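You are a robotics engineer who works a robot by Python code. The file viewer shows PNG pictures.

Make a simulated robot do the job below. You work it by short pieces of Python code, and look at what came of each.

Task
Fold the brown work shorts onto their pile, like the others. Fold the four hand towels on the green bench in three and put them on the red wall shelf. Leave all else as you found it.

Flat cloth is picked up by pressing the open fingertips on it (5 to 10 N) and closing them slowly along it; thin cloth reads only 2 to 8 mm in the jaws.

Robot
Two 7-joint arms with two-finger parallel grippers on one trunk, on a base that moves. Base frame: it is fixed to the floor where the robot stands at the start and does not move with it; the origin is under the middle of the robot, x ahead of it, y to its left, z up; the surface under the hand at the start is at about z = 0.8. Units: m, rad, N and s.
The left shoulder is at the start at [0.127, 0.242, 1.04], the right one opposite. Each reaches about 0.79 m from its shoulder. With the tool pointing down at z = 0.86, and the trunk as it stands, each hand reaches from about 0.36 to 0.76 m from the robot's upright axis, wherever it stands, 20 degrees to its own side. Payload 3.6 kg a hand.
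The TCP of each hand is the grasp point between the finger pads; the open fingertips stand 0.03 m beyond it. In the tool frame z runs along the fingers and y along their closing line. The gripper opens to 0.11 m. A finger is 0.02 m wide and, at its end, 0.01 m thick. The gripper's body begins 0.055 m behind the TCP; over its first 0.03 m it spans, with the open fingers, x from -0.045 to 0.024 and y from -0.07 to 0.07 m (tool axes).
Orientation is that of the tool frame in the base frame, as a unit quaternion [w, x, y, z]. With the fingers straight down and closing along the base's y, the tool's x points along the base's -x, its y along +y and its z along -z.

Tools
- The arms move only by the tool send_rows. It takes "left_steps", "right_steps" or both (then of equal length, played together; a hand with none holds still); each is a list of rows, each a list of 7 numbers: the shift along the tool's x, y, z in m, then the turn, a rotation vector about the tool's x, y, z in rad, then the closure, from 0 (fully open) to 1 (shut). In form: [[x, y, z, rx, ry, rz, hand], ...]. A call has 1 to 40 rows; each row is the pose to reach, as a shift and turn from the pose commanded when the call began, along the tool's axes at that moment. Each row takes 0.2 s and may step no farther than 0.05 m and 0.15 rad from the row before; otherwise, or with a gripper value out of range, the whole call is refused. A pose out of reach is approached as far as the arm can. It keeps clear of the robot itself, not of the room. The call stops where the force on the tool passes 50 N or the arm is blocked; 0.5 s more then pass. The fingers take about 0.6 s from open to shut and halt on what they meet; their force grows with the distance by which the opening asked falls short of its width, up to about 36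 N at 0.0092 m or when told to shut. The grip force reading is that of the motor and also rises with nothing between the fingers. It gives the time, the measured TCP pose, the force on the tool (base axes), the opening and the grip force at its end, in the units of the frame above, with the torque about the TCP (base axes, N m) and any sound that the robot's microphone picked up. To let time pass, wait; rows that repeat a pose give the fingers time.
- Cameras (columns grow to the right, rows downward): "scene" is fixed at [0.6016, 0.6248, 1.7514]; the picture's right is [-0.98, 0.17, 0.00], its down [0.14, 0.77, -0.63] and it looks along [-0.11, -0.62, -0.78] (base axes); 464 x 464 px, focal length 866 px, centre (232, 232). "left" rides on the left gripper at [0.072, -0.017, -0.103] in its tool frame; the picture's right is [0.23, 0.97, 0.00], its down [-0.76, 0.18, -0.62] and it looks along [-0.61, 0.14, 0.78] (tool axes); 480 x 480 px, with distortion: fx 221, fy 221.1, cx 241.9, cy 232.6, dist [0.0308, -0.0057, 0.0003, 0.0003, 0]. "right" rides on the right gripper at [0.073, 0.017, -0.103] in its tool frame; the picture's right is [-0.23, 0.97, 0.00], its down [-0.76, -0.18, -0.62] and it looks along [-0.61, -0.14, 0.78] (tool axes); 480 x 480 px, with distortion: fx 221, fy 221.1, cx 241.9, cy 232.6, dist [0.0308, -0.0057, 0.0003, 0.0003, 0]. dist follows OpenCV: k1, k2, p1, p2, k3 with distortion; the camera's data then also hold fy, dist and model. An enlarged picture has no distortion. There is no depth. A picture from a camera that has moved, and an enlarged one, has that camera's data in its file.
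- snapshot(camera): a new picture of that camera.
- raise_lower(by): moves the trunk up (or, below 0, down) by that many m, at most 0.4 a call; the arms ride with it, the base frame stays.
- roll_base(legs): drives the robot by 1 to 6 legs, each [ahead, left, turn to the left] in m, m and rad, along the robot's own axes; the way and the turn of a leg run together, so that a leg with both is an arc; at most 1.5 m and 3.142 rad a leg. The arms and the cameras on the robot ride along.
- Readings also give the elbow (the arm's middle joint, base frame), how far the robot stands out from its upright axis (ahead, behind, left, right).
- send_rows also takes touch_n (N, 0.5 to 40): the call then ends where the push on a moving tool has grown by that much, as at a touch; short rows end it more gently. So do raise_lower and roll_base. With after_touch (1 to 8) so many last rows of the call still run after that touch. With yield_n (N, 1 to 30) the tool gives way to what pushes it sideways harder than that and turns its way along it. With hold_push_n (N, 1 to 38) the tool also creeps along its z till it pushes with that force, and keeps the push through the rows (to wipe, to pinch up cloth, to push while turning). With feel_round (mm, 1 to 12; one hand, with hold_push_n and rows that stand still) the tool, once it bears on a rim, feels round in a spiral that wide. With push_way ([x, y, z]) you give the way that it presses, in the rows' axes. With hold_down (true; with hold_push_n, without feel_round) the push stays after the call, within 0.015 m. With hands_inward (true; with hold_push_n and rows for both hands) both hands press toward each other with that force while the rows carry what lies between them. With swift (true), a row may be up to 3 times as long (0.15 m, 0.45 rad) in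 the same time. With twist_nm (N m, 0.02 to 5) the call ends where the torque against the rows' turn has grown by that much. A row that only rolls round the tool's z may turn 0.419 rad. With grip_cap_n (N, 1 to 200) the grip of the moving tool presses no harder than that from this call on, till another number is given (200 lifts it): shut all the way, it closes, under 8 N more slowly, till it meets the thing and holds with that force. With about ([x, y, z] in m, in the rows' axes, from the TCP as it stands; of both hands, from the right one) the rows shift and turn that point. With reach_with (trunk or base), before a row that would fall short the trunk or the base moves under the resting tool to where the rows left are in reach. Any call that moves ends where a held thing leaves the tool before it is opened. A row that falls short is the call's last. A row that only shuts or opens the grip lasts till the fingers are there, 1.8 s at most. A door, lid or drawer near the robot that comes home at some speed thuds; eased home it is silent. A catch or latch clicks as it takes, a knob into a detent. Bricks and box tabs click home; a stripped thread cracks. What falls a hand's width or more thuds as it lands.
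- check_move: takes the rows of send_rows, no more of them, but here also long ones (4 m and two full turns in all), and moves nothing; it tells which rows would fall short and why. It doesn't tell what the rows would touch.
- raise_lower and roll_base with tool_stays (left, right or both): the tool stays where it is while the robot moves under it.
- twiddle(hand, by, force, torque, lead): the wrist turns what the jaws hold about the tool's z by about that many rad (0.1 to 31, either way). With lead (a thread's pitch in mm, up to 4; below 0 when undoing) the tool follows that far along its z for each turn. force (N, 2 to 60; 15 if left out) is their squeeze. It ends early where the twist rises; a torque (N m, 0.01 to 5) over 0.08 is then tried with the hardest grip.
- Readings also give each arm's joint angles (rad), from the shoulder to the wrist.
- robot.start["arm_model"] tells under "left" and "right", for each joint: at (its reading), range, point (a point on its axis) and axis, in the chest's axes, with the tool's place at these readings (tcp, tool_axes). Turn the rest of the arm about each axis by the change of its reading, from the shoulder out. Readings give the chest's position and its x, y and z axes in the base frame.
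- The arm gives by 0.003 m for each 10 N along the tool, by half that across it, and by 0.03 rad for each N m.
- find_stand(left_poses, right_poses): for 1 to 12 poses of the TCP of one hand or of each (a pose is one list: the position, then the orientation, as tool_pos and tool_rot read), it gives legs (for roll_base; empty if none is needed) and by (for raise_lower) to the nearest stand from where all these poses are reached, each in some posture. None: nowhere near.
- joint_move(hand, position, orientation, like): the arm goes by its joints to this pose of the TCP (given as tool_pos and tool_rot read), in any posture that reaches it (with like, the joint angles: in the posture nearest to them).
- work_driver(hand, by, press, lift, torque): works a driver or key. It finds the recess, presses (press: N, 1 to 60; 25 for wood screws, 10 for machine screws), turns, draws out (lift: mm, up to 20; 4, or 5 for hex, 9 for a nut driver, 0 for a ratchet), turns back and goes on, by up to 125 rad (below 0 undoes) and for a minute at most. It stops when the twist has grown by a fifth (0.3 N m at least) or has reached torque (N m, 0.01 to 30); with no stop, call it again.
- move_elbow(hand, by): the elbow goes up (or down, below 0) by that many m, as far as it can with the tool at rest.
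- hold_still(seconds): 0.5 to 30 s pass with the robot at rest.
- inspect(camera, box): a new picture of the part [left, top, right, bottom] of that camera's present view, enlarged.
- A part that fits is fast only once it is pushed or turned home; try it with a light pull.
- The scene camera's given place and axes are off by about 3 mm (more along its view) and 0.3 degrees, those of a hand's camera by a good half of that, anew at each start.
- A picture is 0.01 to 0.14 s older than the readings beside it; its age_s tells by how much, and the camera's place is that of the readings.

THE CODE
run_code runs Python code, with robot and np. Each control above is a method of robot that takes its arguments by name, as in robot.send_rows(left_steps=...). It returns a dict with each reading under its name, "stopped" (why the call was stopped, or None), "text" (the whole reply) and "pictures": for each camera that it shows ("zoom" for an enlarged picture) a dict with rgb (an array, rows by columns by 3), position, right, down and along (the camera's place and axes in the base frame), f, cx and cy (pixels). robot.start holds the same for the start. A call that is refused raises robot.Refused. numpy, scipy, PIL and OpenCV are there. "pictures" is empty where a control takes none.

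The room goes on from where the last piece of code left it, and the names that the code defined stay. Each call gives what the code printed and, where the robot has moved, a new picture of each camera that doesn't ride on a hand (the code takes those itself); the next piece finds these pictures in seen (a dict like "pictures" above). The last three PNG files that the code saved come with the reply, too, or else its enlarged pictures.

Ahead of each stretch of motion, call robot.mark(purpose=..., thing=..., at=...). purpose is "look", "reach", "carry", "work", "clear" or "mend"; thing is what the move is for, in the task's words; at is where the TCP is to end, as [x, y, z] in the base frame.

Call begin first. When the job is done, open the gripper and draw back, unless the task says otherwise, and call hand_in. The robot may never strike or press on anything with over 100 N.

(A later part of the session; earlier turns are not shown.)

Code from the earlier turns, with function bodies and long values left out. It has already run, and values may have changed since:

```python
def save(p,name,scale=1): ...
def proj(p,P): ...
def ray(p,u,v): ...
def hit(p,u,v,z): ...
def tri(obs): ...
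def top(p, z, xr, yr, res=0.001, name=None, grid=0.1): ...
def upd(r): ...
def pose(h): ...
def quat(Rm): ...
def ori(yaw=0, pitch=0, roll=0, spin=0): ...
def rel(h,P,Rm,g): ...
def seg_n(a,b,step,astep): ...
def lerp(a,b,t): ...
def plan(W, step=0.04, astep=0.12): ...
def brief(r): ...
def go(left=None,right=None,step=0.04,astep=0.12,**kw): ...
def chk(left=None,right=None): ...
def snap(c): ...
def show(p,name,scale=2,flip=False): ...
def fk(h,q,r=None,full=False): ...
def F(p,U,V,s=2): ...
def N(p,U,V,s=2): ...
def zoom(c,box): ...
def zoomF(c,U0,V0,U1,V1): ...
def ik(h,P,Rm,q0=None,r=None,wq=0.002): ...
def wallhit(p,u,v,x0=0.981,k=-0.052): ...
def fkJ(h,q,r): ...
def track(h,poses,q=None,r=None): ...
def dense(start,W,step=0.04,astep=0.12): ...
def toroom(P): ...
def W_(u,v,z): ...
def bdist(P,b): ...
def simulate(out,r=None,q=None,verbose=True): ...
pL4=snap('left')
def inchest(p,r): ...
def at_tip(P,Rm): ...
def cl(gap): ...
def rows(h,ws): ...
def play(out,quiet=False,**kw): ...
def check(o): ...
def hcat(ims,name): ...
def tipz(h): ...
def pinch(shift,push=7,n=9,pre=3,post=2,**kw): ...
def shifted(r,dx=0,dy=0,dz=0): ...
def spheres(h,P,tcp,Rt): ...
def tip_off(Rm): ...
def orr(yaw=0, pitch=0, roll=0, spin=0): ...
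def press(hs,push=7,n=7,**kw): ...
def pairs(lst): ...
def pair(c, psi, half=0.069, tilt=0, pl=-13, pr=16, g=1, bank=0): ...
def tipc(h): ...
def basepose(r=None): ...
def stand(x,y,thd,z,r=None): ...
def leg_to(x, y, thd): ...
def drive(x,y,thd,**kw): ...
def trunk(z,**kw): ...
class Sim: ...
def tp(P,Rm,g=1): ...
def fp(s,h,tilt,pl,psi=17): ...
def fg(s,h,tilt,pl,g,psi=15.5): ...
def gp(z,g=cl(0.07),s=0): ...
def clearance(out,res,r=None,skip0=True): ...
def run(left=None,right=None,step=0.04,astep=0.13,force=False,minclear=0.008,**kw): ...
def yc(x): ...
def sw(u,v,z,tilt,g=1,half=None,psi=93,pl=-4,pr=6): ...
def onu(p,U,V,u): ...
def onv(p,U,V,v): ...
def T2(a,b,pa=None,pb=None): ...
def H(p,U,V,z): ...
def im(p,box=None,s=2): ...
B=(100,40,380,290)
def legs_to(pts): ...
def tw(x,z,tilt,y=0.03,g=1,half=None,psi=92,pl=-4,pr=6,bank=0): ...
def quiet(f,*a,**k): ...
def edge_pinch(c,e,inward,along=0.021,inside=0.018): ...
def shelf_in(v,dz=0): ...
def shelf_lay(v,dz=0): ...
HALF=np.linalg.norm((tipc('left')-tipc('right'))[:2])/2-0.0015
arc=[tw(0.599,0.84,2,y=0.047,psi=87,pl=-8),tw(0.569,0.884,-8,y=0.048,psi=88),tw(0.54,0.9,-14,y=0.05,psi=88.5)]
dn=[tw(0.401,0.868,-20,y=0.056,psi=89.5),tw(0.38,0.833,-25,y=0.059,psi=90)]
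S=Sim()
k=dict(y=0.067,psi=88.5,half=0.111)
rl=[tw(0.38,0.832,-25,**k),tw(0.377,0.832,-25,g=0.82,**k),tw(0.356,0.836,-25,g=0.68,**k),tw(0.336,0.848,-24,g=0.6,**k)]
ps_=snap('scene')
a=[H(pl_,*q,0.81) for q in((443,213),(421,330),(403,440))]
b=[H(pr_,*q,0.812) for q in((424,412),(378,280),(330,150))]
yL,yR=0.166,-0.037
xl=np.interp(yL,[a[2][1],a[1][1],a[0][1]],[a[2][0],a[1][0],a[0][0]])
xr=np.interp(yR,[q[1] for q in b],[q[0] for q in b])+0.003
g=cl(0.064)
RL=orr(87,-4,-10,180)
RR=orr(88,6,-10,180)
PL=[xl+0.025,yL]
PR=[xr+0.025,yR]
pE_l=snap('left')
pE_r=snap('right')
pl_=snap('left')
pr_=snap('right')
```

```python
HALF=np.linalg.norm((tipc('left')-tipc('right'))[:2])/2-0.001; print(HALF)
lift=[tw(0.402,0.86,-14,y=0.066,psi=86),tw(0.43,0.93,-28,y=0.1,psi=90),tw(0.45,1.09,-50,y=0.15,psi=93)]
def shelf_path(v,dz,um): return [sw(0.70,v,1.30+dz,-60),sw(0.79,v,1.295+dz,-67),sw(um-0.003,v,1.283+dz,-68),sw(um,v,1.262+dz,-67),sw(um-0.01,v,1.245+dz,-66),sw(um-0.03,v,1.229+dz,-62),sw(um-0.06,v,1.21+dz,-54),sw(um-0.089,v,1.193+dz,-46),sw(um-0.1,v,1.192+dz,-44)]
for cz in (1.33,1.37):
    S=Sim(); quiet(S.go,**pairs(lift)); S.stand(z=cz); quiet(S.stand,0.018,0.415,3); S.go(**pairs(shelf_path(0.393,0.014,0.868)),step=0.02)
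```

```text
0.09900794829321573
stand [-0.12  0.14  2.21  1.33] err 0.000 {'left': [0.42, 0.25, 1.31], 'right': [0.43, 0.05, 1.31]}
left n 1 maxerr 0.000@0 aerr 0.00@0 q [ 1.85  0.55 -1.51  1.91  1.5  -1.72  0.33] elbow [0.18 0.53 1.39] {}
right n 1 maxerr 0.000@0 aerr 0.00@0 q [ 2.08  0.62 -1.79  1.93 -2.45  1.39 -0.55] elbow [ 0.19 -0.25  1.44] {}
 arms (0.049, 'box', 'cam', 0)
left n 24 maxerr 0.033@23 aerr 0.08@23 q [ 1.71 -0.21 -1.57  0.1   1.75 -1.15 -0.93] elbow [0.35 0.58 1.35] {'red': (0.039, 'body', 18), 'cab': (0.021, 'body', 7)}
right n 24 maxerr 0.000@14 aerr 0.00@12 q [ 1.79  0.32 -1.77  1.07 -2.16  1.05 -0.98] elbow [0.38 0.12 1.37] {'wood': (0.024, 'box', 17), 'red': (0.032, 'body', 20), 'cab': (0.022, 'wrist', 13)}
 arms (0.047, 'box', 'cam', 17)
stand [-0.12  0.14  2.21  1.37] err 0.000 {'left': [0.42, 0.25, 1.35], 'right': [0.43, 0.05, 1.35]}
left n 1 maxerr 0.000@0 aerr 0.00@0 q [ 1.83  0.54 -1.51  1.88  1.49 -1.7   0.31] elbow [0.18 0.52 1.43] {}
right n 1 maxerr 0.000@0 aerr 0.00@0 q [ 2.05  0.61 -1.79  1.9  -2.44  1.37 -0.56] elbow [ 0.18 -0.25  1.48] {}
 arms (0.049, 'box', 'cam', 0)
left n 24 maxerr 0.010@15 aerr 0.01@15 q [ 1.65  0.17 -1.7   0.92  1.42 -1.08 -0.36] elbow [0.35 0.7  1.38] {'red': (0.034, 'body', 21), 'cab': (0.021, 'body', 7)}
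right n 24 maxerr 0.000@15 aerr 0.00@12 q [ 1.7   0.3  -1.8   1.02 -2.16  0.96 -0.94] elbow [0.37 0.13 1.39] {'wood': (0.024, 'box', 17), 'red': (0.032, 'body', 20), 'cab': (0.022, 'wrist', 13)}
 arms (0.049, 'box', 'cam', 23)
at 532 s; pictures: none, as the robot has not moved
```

```python
def shelf_path(v,dz,um): return [sw(0.70,v,1.295+dz,-61),sw(0.79,v,1.29+dz,-70),sw(um-0.003,v,1.28+dz,-74),sw(um,v,1.262+dz,-73),sw(um-0.01,v,1.245+dz,-69),sw(um-0.03,v,1.229+dz,-63),sw(um-0.06,v,1.21+dz,-54),sw(um-0.089,v,1.193+dz,-46),sw(um-0.1,v,1.192+dz,-44)]
for cz in (1.30,1.34,1.38):
  for by in (0.395,0.41,0.43):
    lz=1.09+1.33-cz
    lf=[lift[0],lift[1],tw(0.45,min(lz,1.12),-50,y=0.15,psi=93)]
    S=Sim(); quiet(S.go,**pairs(lf)); quiet(S.stand,z=cz); quiet(S.stand,0.02,by,3); res=quiet(S.go,**pairs(shelf_path(0.393,0.014,0.862)),step=0.02)
    print(cz,by,{h:(round(max(s['err'] for s in res[h]),4),round(min(s['q'][3] for s in res[h]),2)) for h in res})
```

```text
1.3 0.395 {'left': (np.float64(0.0001), np.float64(0.74)), 'right': (np.float64(0.0002), np.float64(0.76))}
1.3 0.41 {'left': (np.float64(0.0001), np.float64(0.71)), 'right': (np.float64(0.0002), np.float64(0.8))}
1.3 0.43 {'left': (np.float64(0.0001), np.float64(0.65)), 'right': (np.float64(0.0002), np.float64(0.85))}
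1.34 0.395 {'left': (np.float64(0.0001), np.float64(0.64)), 'right': (np.float64(0.0001), np.float64(0.66))}
1.34 0.41 {'left': (np.float64(0.0001), np.float64(0.59)), 'right': (np.float64(0.0003), np.float64(0.71))}
1.34 0.43 {'left': (np.float64(0.0002), np.float64(0.52)), 'right': (np.float64(0.0002), np.float64(0.76))}
1.38 0.395 {'left': (np.float64(0.0002), np.float64(0.5)), 'right': (np.float64(0.0002), np.float64(0.53))}
1.38 0.41 {'left': (np.float64(0.0002), np.float64(0.44)), 'right': (np.float64(0.0001), np.float64(0.6))}
1.38 0.43 {'left': (np.float64(0.0002), np.float64(0.28)), 'right': (np.float64(0.0001), np.float64(0.66))}
at 532 s; pictures: none, as the robot has not moved
```

```python
robot.mark(purpose='carry',thing='cream hand towel (folded in three) to the red wall shelf',at=list(W_(0.742,0.393,1.228)))
lift=[tw(0.402,0.86,-14,y=0.066,psi=86),tw(0.43,0.94,-28,y=0.1,psi=90),tw(0.46,1.12,-52,y=0.155,psi=93)]
r=run(**pairs(lift),step=0.03); ps1=snap('scene')
trunk(1.32); drive(0.016,0.405,3)
pl_=snap('left');pr_=snap('right')
show(pl_,'l.png');show(pr_,'r.png');show(ps1,'s.png')
print(toroom(tipc('left')),toroom(tipc('right')))
```

```text
left n 12 maxerr 0.000@2 aerr 0.00@2 q [ 2.07  0.59 -1.45  2.07  1.62 -1.87  0.47] elbow [0.23 0.54 1.21] {}
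right n 12 maxerr 0.000@2 aerr 0.00@2 q [ 2.3   0.65 -1.72  2.08 -2.47  1.53 -0.53] elbow [ 0.23 -0.26  1.26] {}
 arms (0.049, 'box', 'cam', 11)
t=534.7 stopped=None
 left pos [0.4338, 0.2534, 1.1361] F [-0.1, -0.9, 0.3] gap 0.0088 gf 35.9
 right pos [0.4436, 0.0509, 1.1347] F [-0.1, -0.6, 0.5] gap 0.0085 gf 29.5
 left joints allow a turn about the tool's z of: [3.491, -2.443] | right joints allow a turn about the tool's z of: [3.84, -2.967] | stops so far: 3
chest [-0.0907, 0.1372, 1.3186] stopped None []
base [0.015 0.404] 3.2 z 1.3187 stopped None []
[0.6121049  0.4999823  1.30473299] [0.61524702 0.30169192 1.30376524]
at 543 s; pictures: scene, l.png, r.png, s.png
```

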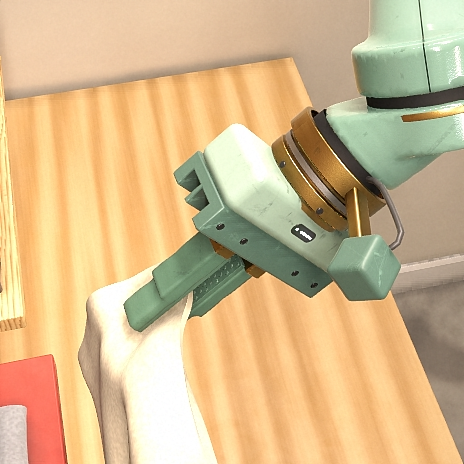

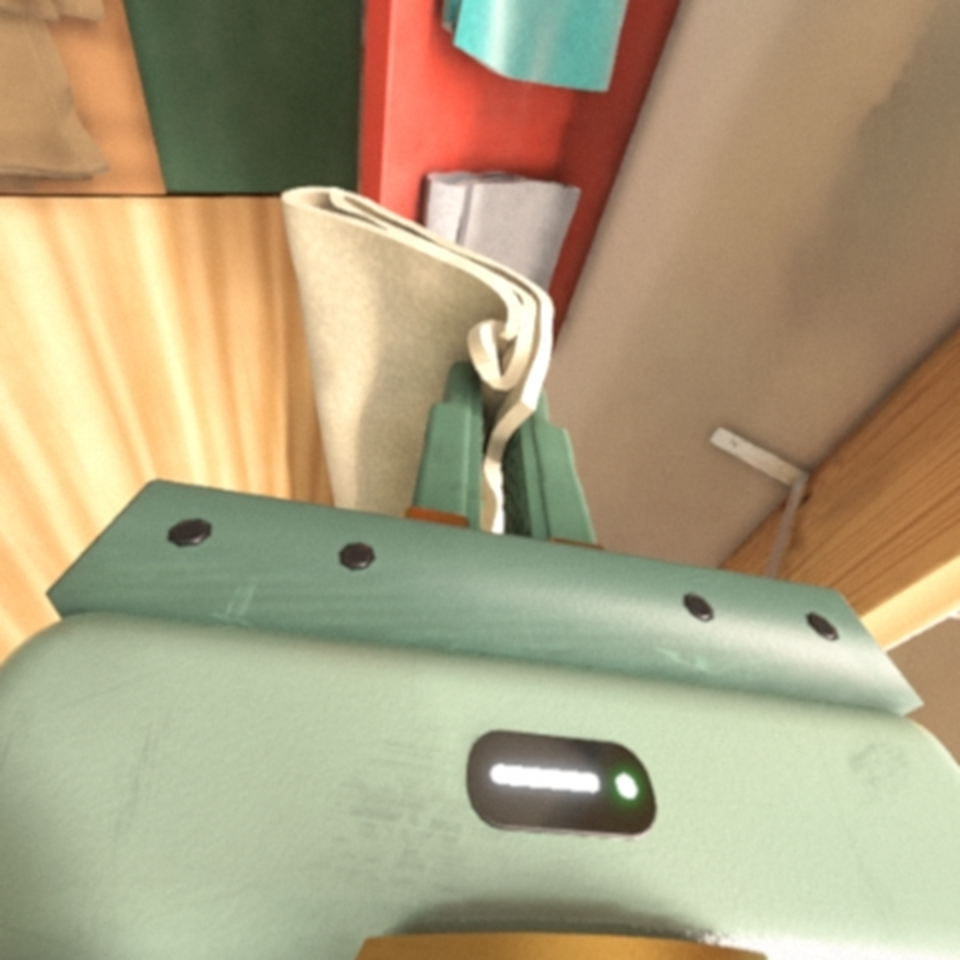

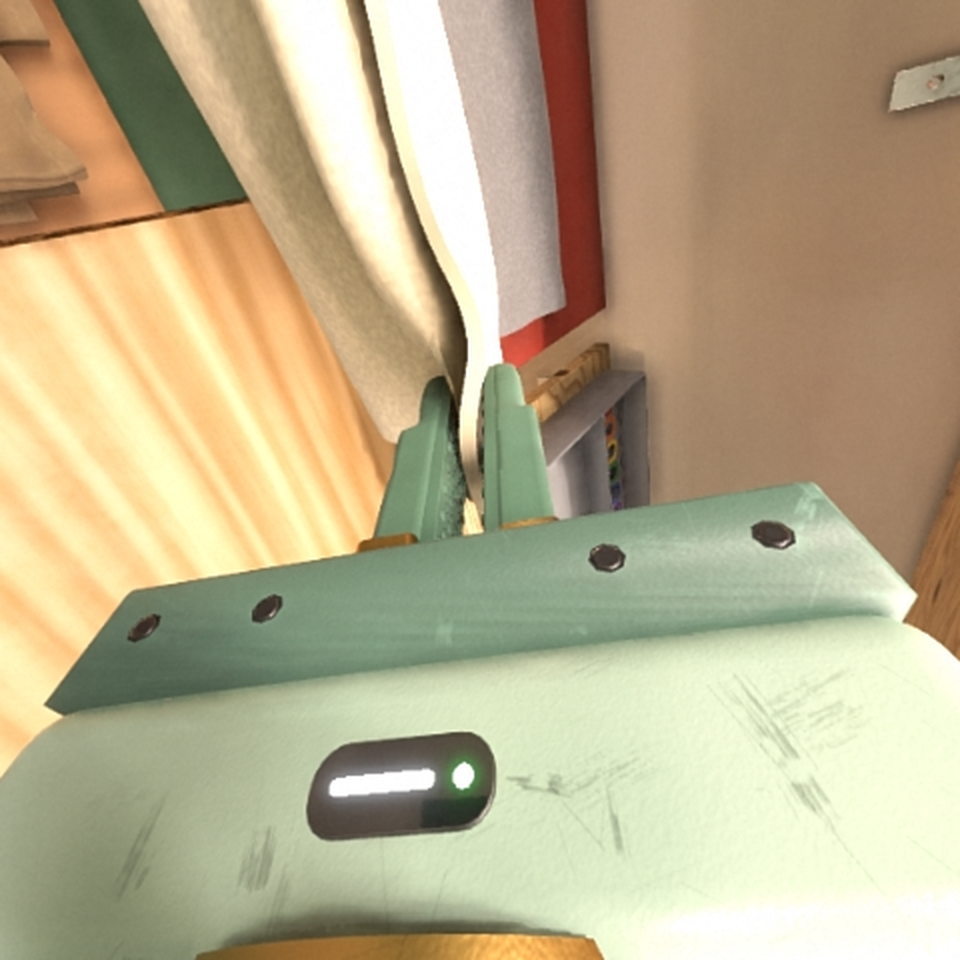

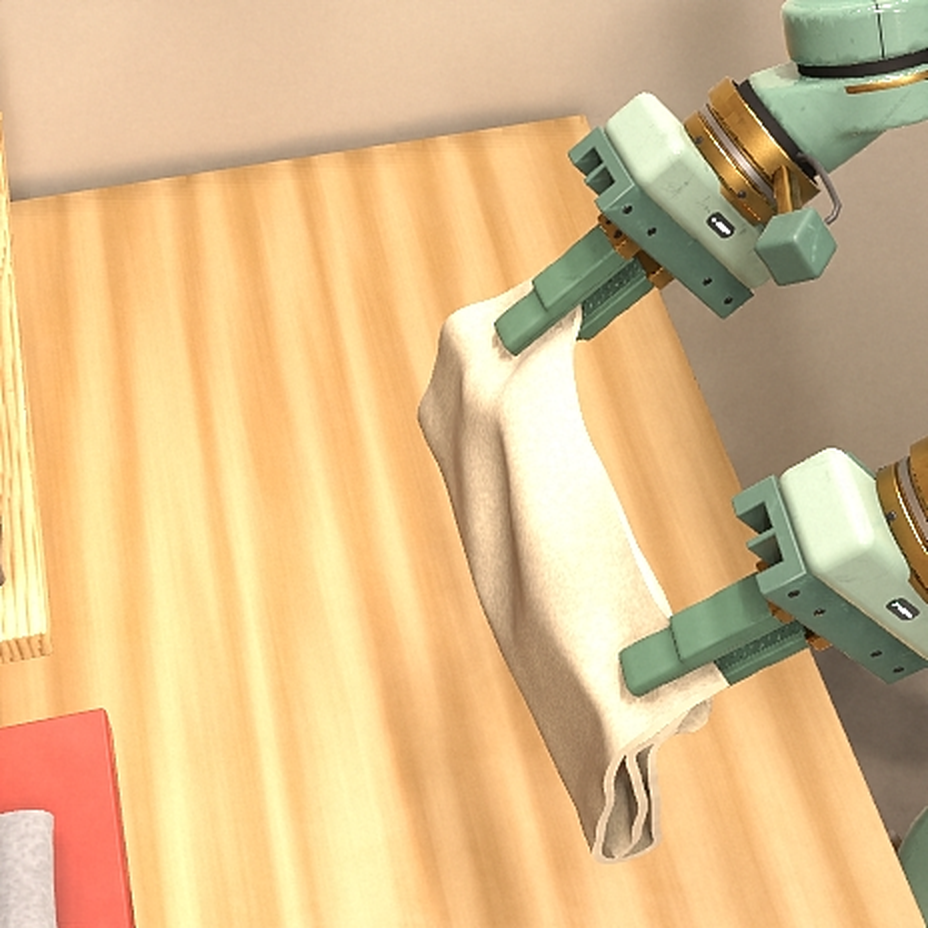

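```python
T=toroom(tipc('left'))
for dv in (0.02,0.03): print(dv,np.round(onv(pl_,287,197,T[1]+dv)-T,3))
print('grey L',[np.round(toroom(hit(*N(pl_,*q),1.175)),3) for q in((427,176),(580,188))],'R',[np.round(toroom(hit(*N(pr_,*q),1.178)),3) for q in((565,306),(535,0))])
print('bottom R',np.round(onv(pr_,388,440,toroom(tipc('right'))[1]-0.036)-toroom(tipc('right')),3))
print(tri([N(ps1,618,860),N(pl_,287,197)]))
```

```text
0.02 [ 0.01   0.02  -0.124]
0.03 [-0.011  0.03  -0.091]
grey L [array([0.71 , 0.529, 1.175]), array([0.891, 0.525, 1.175])] R [array([0.868, 0.256, 1.178]), array([0.875, 0.453, 1.178])]
bottom R [ 0.004 -0.036 -0.077]
(array([0.51899379, 0.5205271 , 1.34882658]), array([0.0759, 0.0759]))
at 543 s; pictures: none, as the robot has not moved
```

```python
v=0.392; dz=0.016; um=0.866
w=[sw(0.70,v,1.312,-61),sw(0.79,v,1.312,-70),sw(um-0.003,v,1.303,-74)]+shelf_path(v,dz,um)[3:-1]
r=run(**pairs(w),step=0.018)
pl_=snap('left');pr_=snap('right')
show(pl_,'l.png');show(pr_,'r.png')
print(toroom(tipc('left')),toroom(tipc('right')))
```

```text
left n 24 maxerr 0.000@16 aerr 0.00@14 q [ 1.63  0.2  -1.41  0.95  1.31 -1.27 -0.41] elbow [0.35 0.7  1.32] {'red': (0.036, 'body', 21), 'cab': (0.024, 'body', 8)}
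right n 24 maxerr 0.000@16 aerr 0.00@14 q [ 1.74  0.3  -1.64  1.02 -2.28  1.11 -1.03] elbow [0.38 0.12 1.35] {'wood': (0.023, 'box', 17), 'red': (0.034, 'body', 20), 'cab': (0.025, 'body', 8)}
 arms (0.048, 'box', 'cam', 1)
t=551.9 stopped=None
 left pos [0.7281, 0.5304, 1.2304] F [0.1, -1.6, 0.4] gap 0.0085 gf 35.2
 right pos [0.7391, 0.3275, 1.2299] F [0.2, -0.3, 0.9] gap 0.0078 gf 26.9
 left joints allow a turn about the tool's z of: [2.618, -3.491] | right joints allow a turn about the tool's z of: [4.363, -2.094] | stops so far: 3
[0.77604145 0.49006318 1.20970339] [0.77640218 0.29223538 1.20914909]
at 553 s; pictures: scene, l.png, r.png
```

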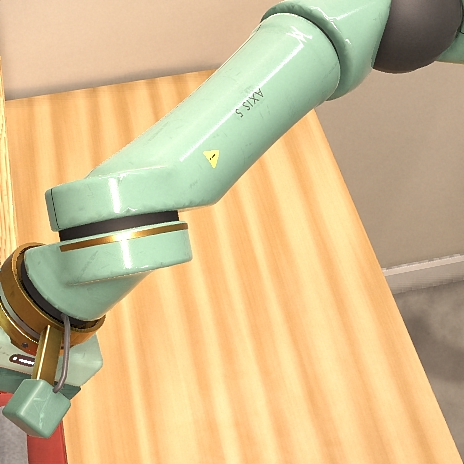

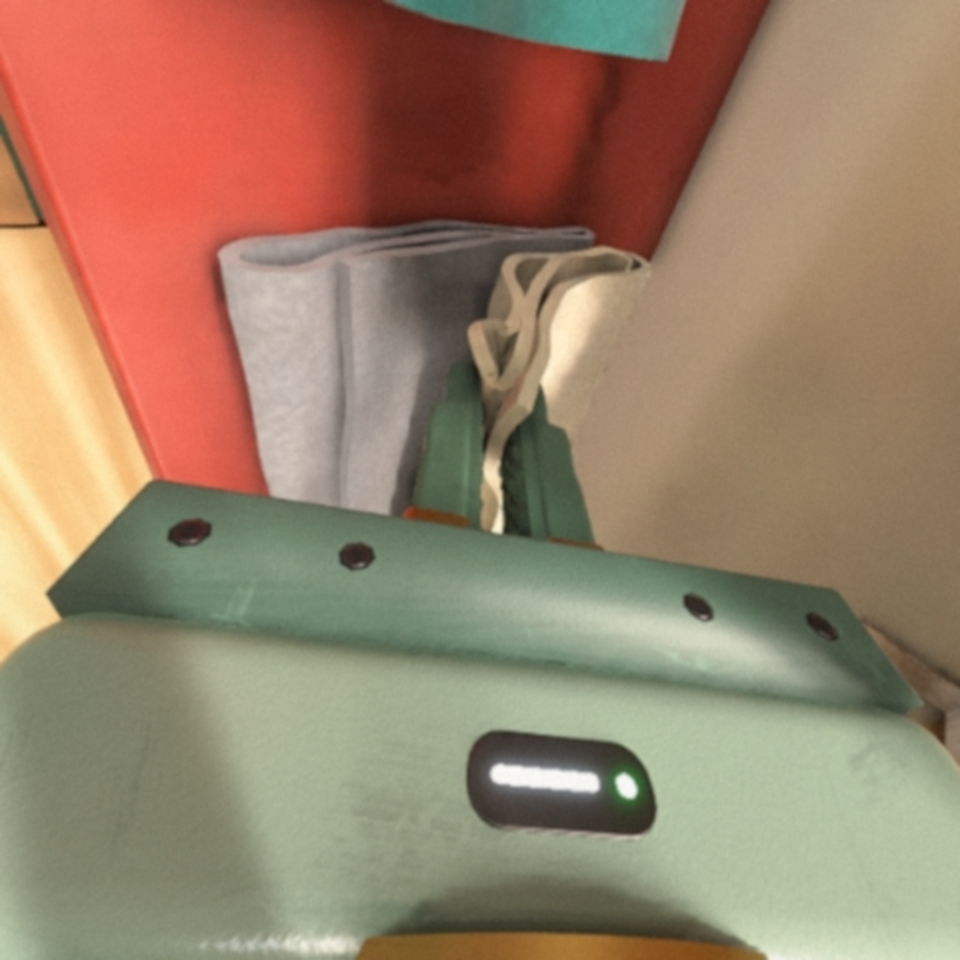

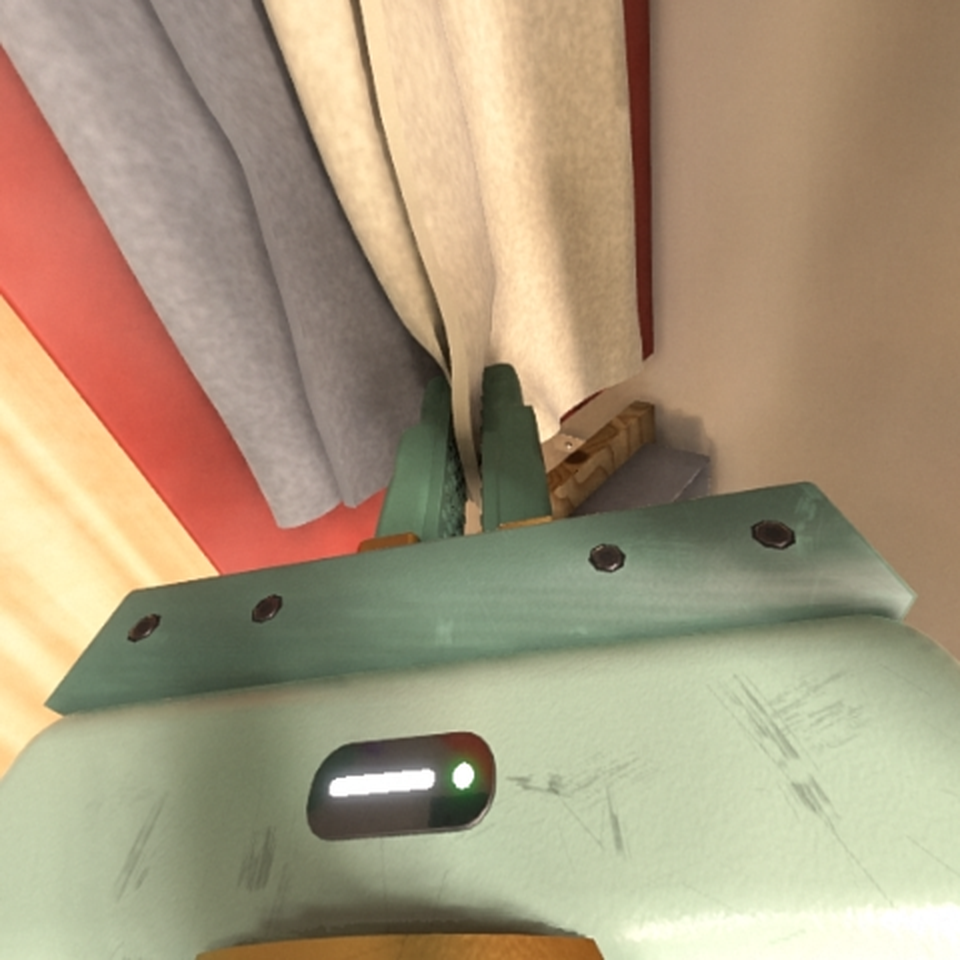

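```python
v=0.394
r=run(**pairs([sw(0.761,v,1.208,-44)]),step=0.012,quiet=True)
robot.mark(purpose='clear',thing='cream hand towel on the red wall shelf',at=list(W_(0.60,v,1.30)))
rel_=[sw(0.76,v,1.209,-44,g=0.8),sw(0.75,v,1.211,-44,g=0.68),sw(0.724,v,1.215,-44,g=0.62),sw(0.69,v,1.228,-44,g=0.6)]
r=run(**pairs(rel_),step=0.012,quiet=True)
r=run(**pairs([sw(0.615,v,1.28,-42,g=cl(0.047))]),step=0.03)
pl_=snap('left');pr_=snap('right')
show(pl_,'l.png');show(pr_,'r.png')
a=top(pl_,1.19,(0.6,1.0),(0.2,0.7),0.0008,None,0.05); b=top(pr_,1.19,(0.6,1.0),(0.15,0.65),0.0008,None,0.05)
hcat([a,b],'m.png')
```

```text
left n 2 maxerr 0.000@1 aerr 0.00@1 q [ 1.64  0.24 -1.41  1.04  1.36 -1.34 -0.35] elbow [0.35 0.71 1.33] {'red': (0.043, 'body', 0)}
right n 2 maxerr 0.000@1 aerr 0.00@1 q [ 1.75  0.32 -1.64  1.1  -2.28  1.17 -1.01] elbow [0.38 0.11 1.35] {'wood': (0.03, 'box', 0), 'red': (0.04, 'body', 0)}
 arms (0.049, 'box', 'cam', 1)
left n 9 maxerr 0.000@2 aerr 0.00@5 q [ 1.67  0.41 -1.43  1.47  1.42 -1.54 -0.04] elbow [0.34 0.76 1.34] {'red': (0.048, 'body', 0)}
right n 9 maxerr 0.000@2 aerr 0.00@2 q [ 1.84  0.49 -1.68  1.52 -2.39  1.31 -0.81] elbow [0.36 0.06 1.38] {'wood': (0.035, 'box', 0), 'red': (0.046, 'body', 0)}
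 arms (0.049, 'box', 'cam', 8)
left n 4 maxerr 0.000@0 aerr 0.00@1 q [ 1.82  0.5  -1.43  1.74  1.66 -1.76  0.19] elbow [0.32 0.79 1.38] {}
right n 4 maxerr 0.000@1 aerr 0.00@1 q [ 2.    0.58 -1.66  1.78 -2.33  1.5  -0.76] elbow [0.34 0.03 1.42] {}
 arms (0.049, 'box', 'cam', 3)
t=562.5 stopped=None
 left pos [0.5685, 0.5244, 1.3027] F [-0.6, -1.0, 0.3] gap 0.0456 gf 0.1
 right pos [0.5793, 0.3219, 1.3026] F [0.1, -0.5, 0.7] gap 0.0456 gf 0.1
 left joints allow a turn about the tool's z of: [3.142, -2.793] | right joints allow a turn about the tool's z of: [4.189, -2.443] | stops so far: 3
at 563 s; pictures: scene, l.png, r.png, m.png
```

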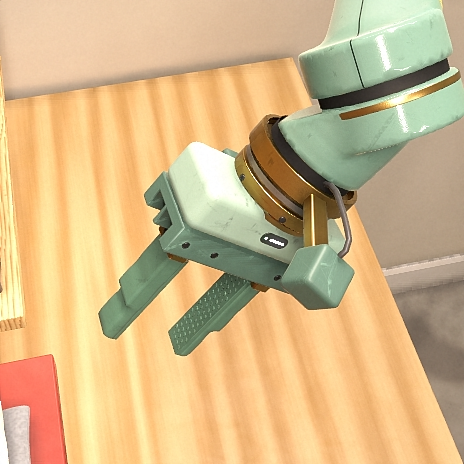

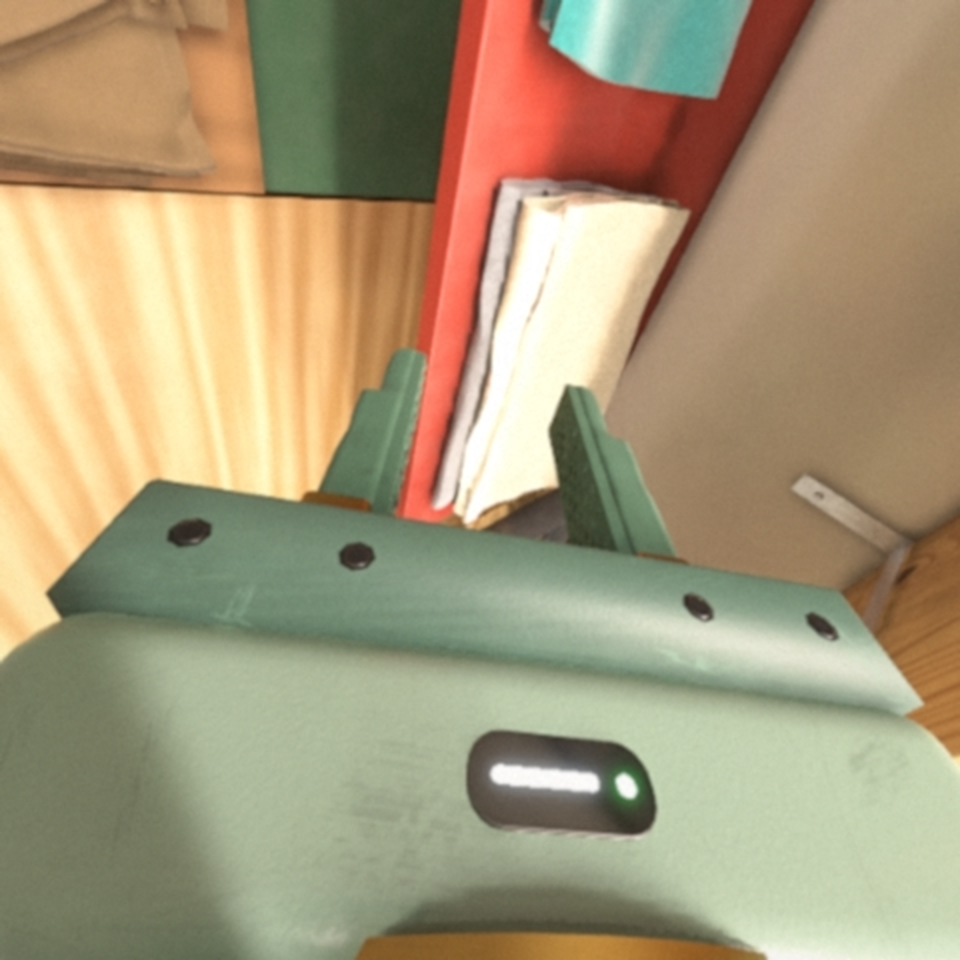

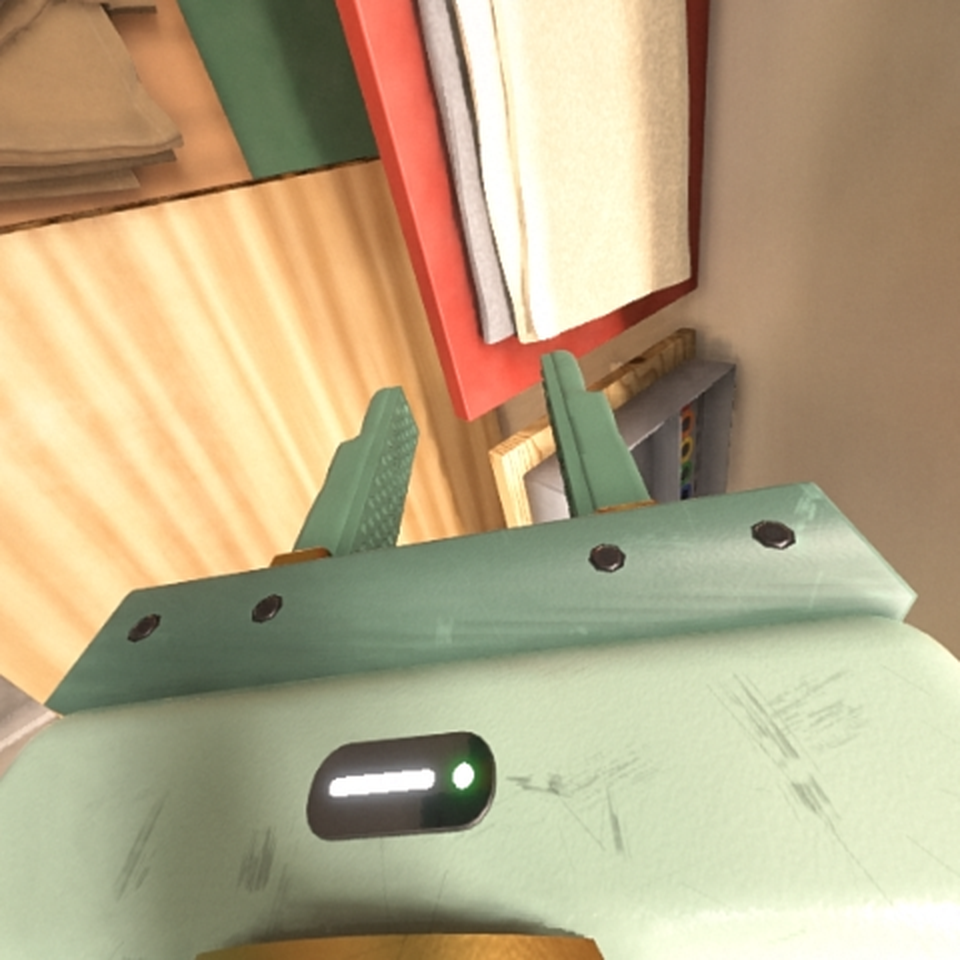

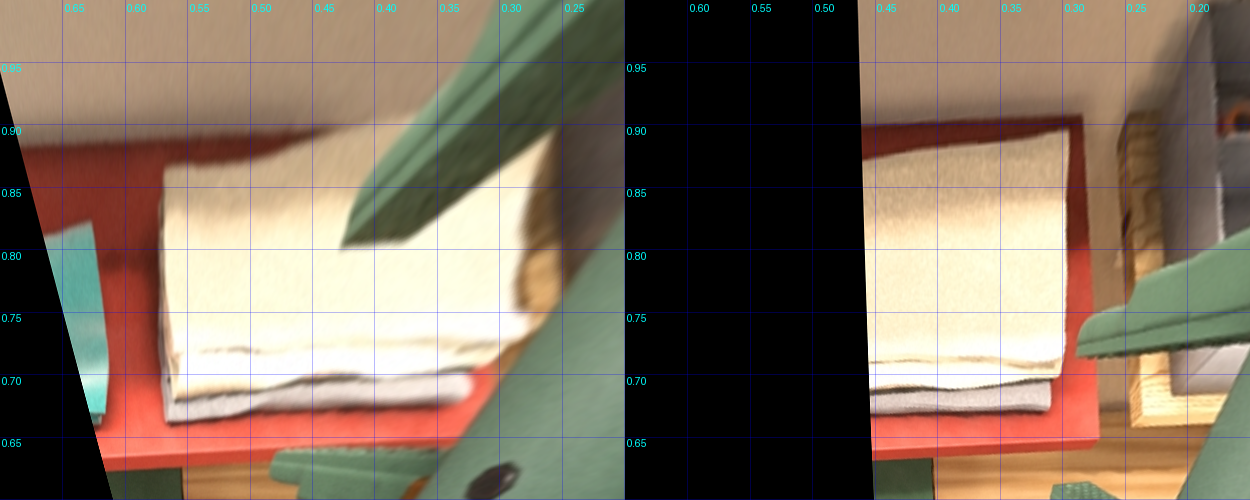

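```python
names=[k for k,v in globals().items() if isinstance(v,dict) and 'rgb' in v]
good=[]
for n in names:
    p=globals()[n]; uv=proj(p,np.array([[0.55,1.3,0.8],[0.3,1.5,1.1],[0.6,1.5,1.0]]))
    ok=[(0<=u<480 and 0<=v<(260 if p['f']<300 else 480)) for u,v in np.nan_to_num(uv,nan=-1)]
    if any(ok): good.append(n); print(n,np.round(p['position'],2),np.round(p['along'],2),ok)
hcat([im(globals()[n],None,1.3) for n in good[:3]],'a.png')
if len(good)>3: hcat([im(globals()[n],None,1.3) for n in good[3:6]],'b.png')
```

```text
pL3 [0.41 0.33 1.18] [ 0.54  0.75 -0.38] [np.True_, np.False_, np.False_]
pL4 [0.41 0.44 1.18] [ 0.55  0.75 -0.38] [np.True_, np.False_, np.False_]
pL5 [0.42 0.44 1.1 ] [ 0.55  0.75 -0.38] [np.True_, np.False_, np.False_]
pRb [ 0.52 -0.14  0.96] [-0.27  0.62 -0.74] [np.True_, np.False_, np.False_]
at 563 s; pictures: a.png, b.png
```

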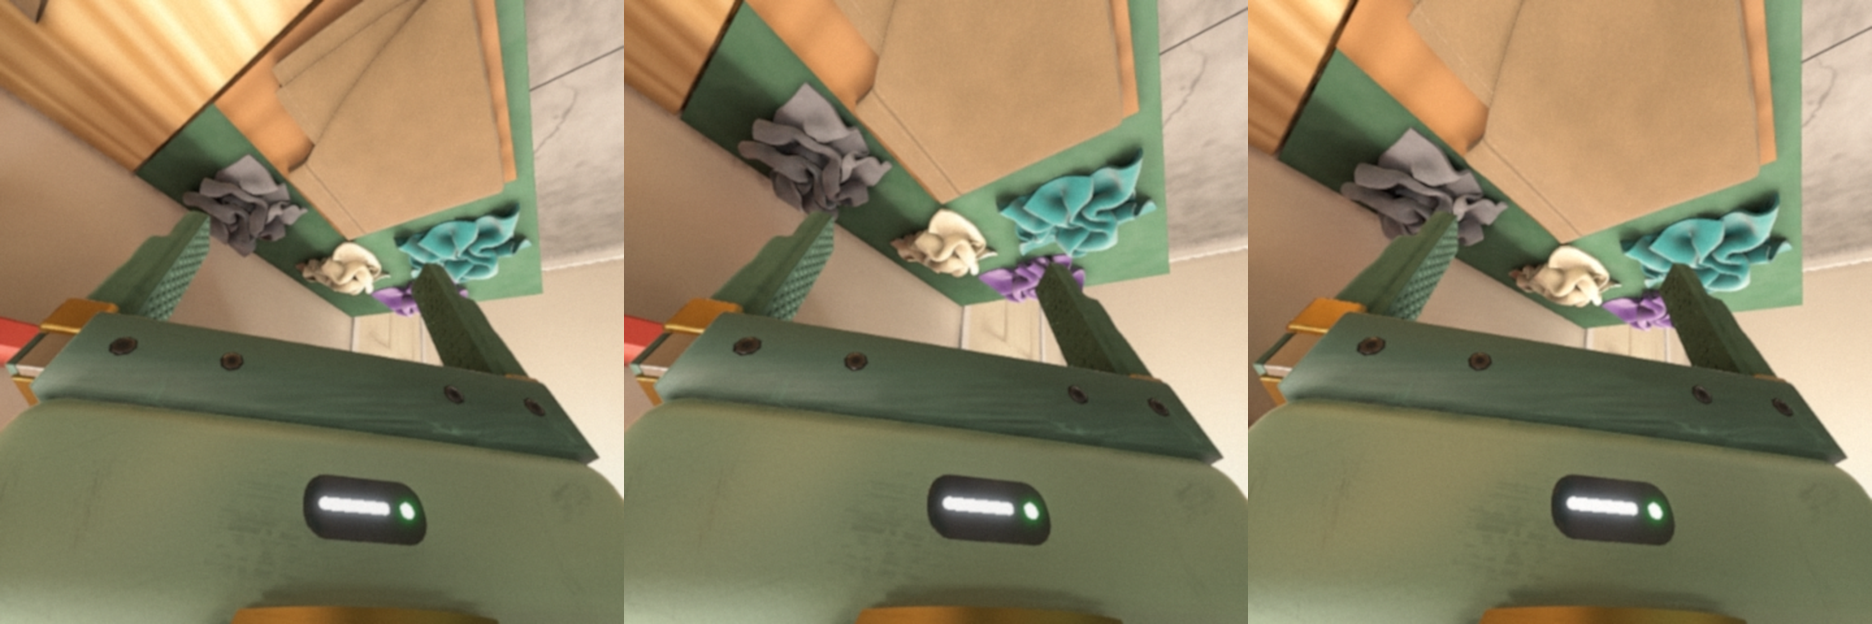

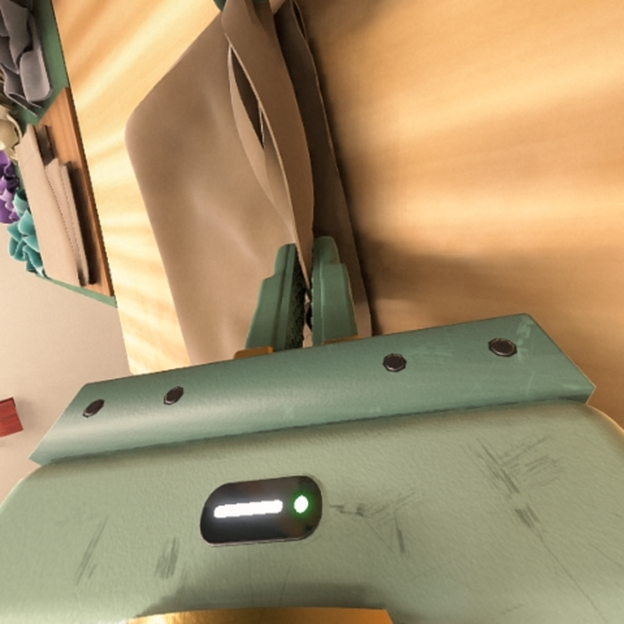

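```python
print('bench end',toroom(hit(pL4,(1169-624)/1.3,273/1.3,0.8)),toroom(hit(pL4,(965-624)/1.3,305/1.3,0.8)))
print('wall foot',toroom(hit(pL4,(1200-624)/1.3,246/1.3,0.0)),toroom(hit(pL4,(1246-624)/1.3,240/1.3,0.0)))
show(pL4,'a.png',2)
```

```text
bench end [0.39124594 1.21092411 0.8       ] [0.95159495 1.21173283 0.8       ]
wall foot [0.151764   2.54481991 0.        ] [-0.04532739  2.57732992  0.        ]
at 563 s; pictures: a.png
```

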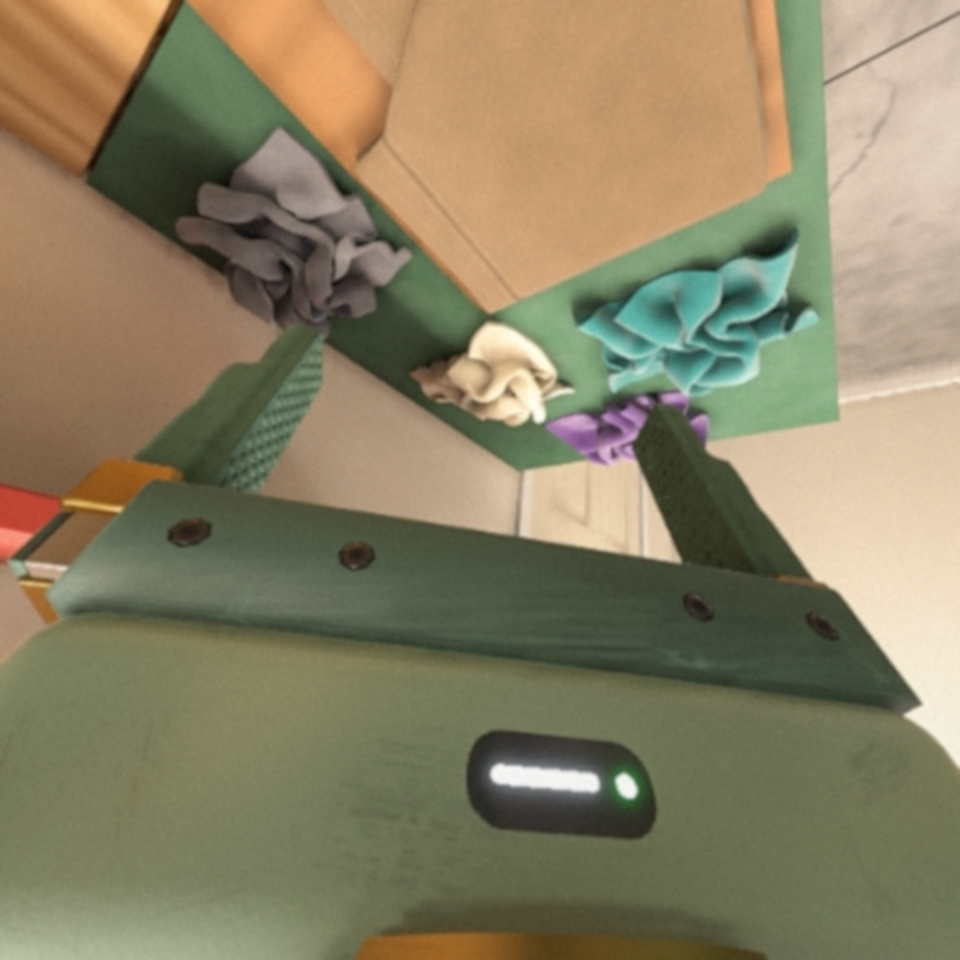

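```python
robot.mark(purpose='reach',thing='purple hand towel on the green bench',at=[0.55,1.13,0.85])
g=cl(0.047)
pre=[pair([0.575,0.42,1.21],93,0.10,-14,pl=-4,pr=6,g=g)]
run(**pairs(pre),quiet=True); drive(-0.01,1.135,3); trunk(1.13)
pA_l=snap('left');pA_r=snap('right')
show(pA_l,'l.png');show(pA_r,'r.png')
a=top(pA_l,0.81,(0.4,0.85),(0.95,1.35),0.0006,None,0.05); b=top(pA_r,0.81,(0.4,0.85),(0.95,1.35),0.0006,None,0.05)
hcat([a,b],'m.png'); print(tipc('left'),tipc('right'))
```

```text
left n 4 maxerr 0.000@3 aerr 0.00@3 q [ 1.78  0.38 -1.47  1.4   2.13 -1.9   0.05] elbow [0.33 0.75 1.37] {}
right n 4 maxerr 0.000@3 aerr 0.00@3 q [ 1.92  0.48 -1.69  1.46 -1.96  1.67 -1.1 ] elbow [0.36 0.06 1.4 ] {}
 arms (0.049, 'box', 'cam', 0)
base [-0.006  1.127] 2.3 z 1.3197 stopped None []
chest [0.0704, 1.1308, 1.1293] stopped None []
[0.54965032 1.23487712 1.02181683] [0.55681029 1.03601782 1.0231301 ]
at 571 s; pictures: scene, l.png, r.png, m.png
```

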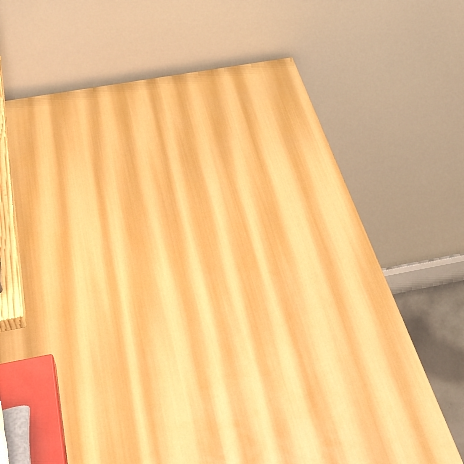

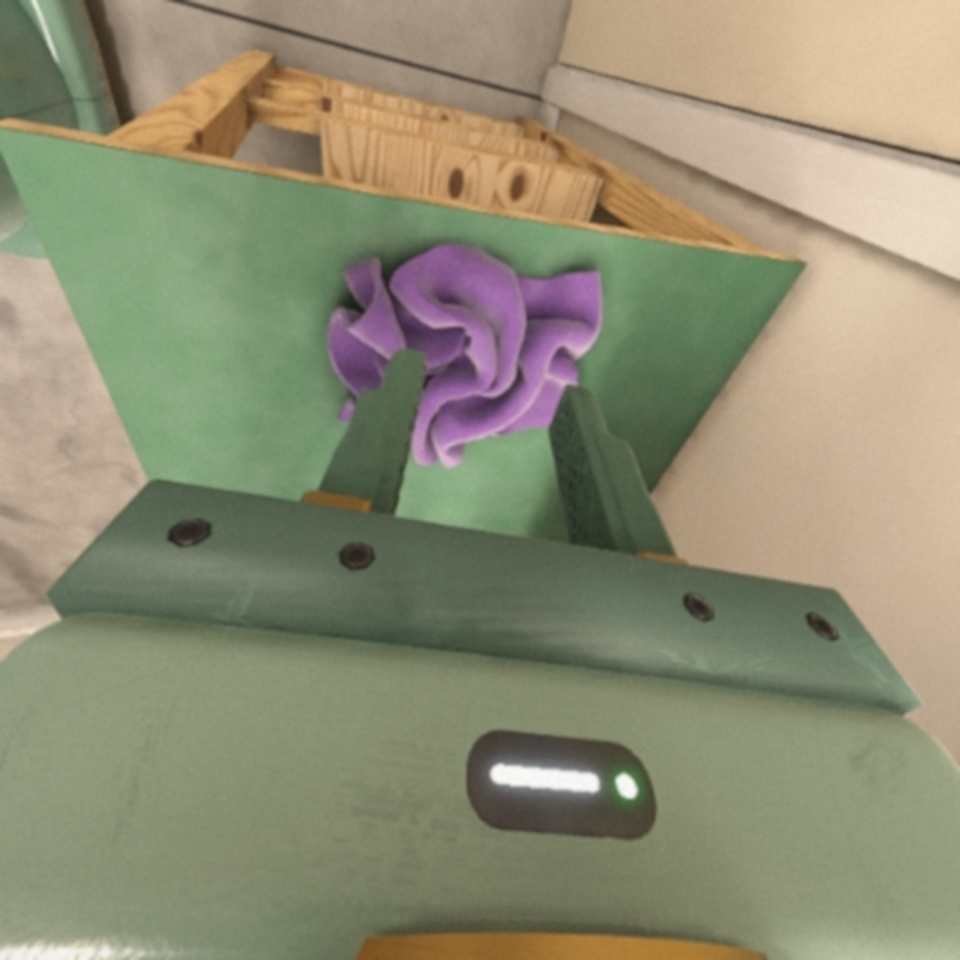

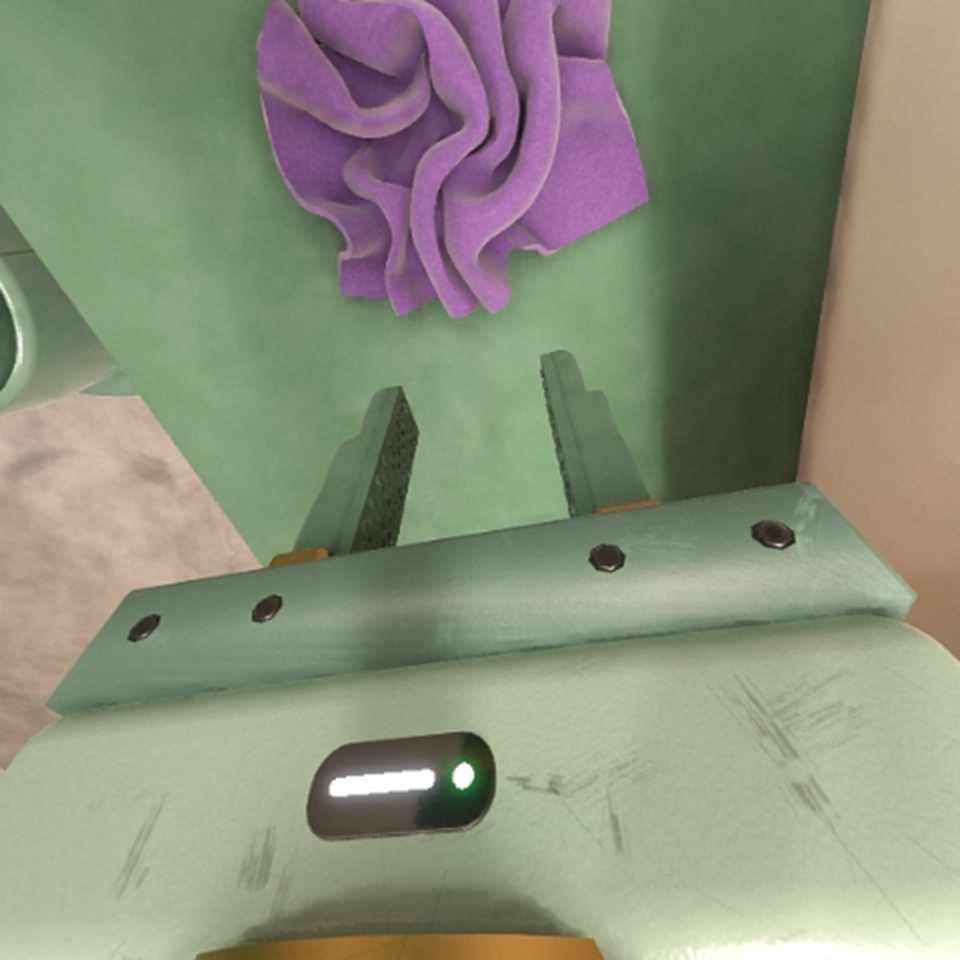

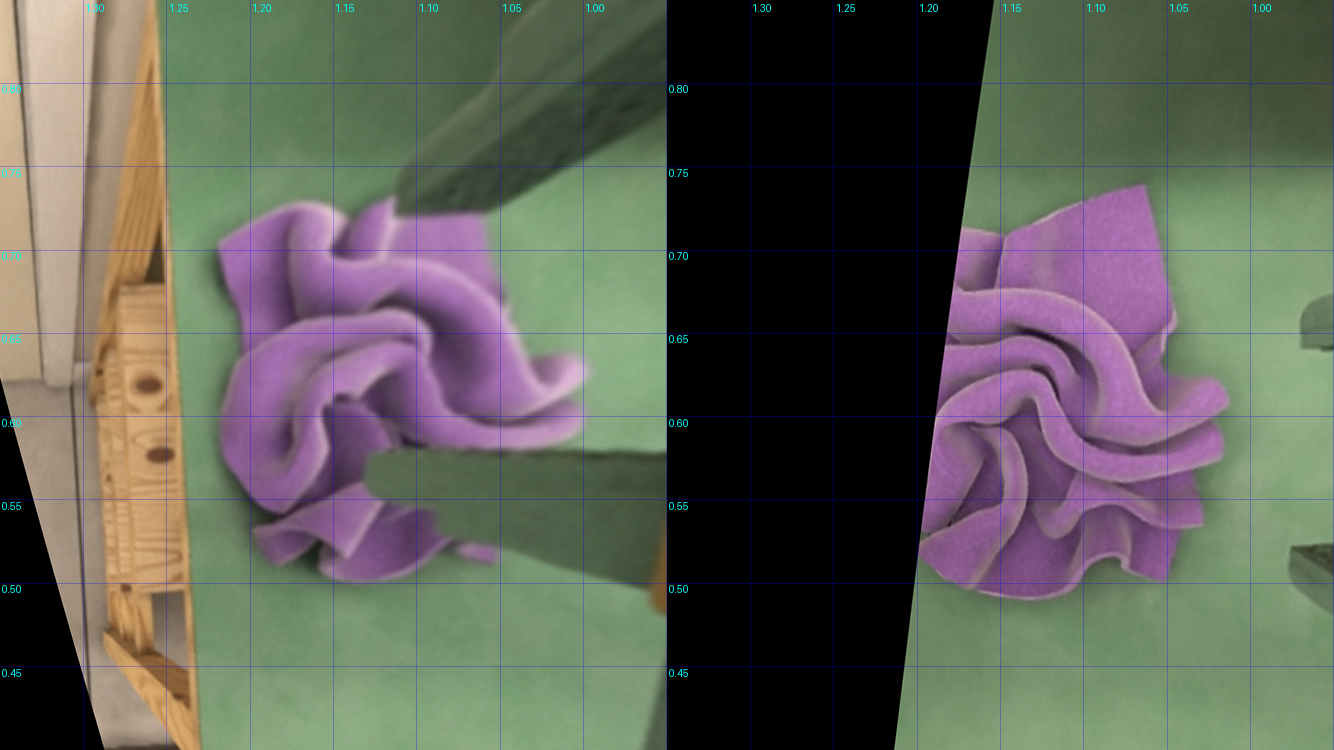

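```python
z1=zoom('left',[155,105,310,245]); z2=zoom('right',[120,0,335,170]); z3=zoom('left',[155,115,235,220])
show(z1,'z1.png',2); show(z2,'z2.png',2); show(z3,'z3.png',2)
```

```text
at 571 s; pictures: z1.png, z2.png, z3.png
```

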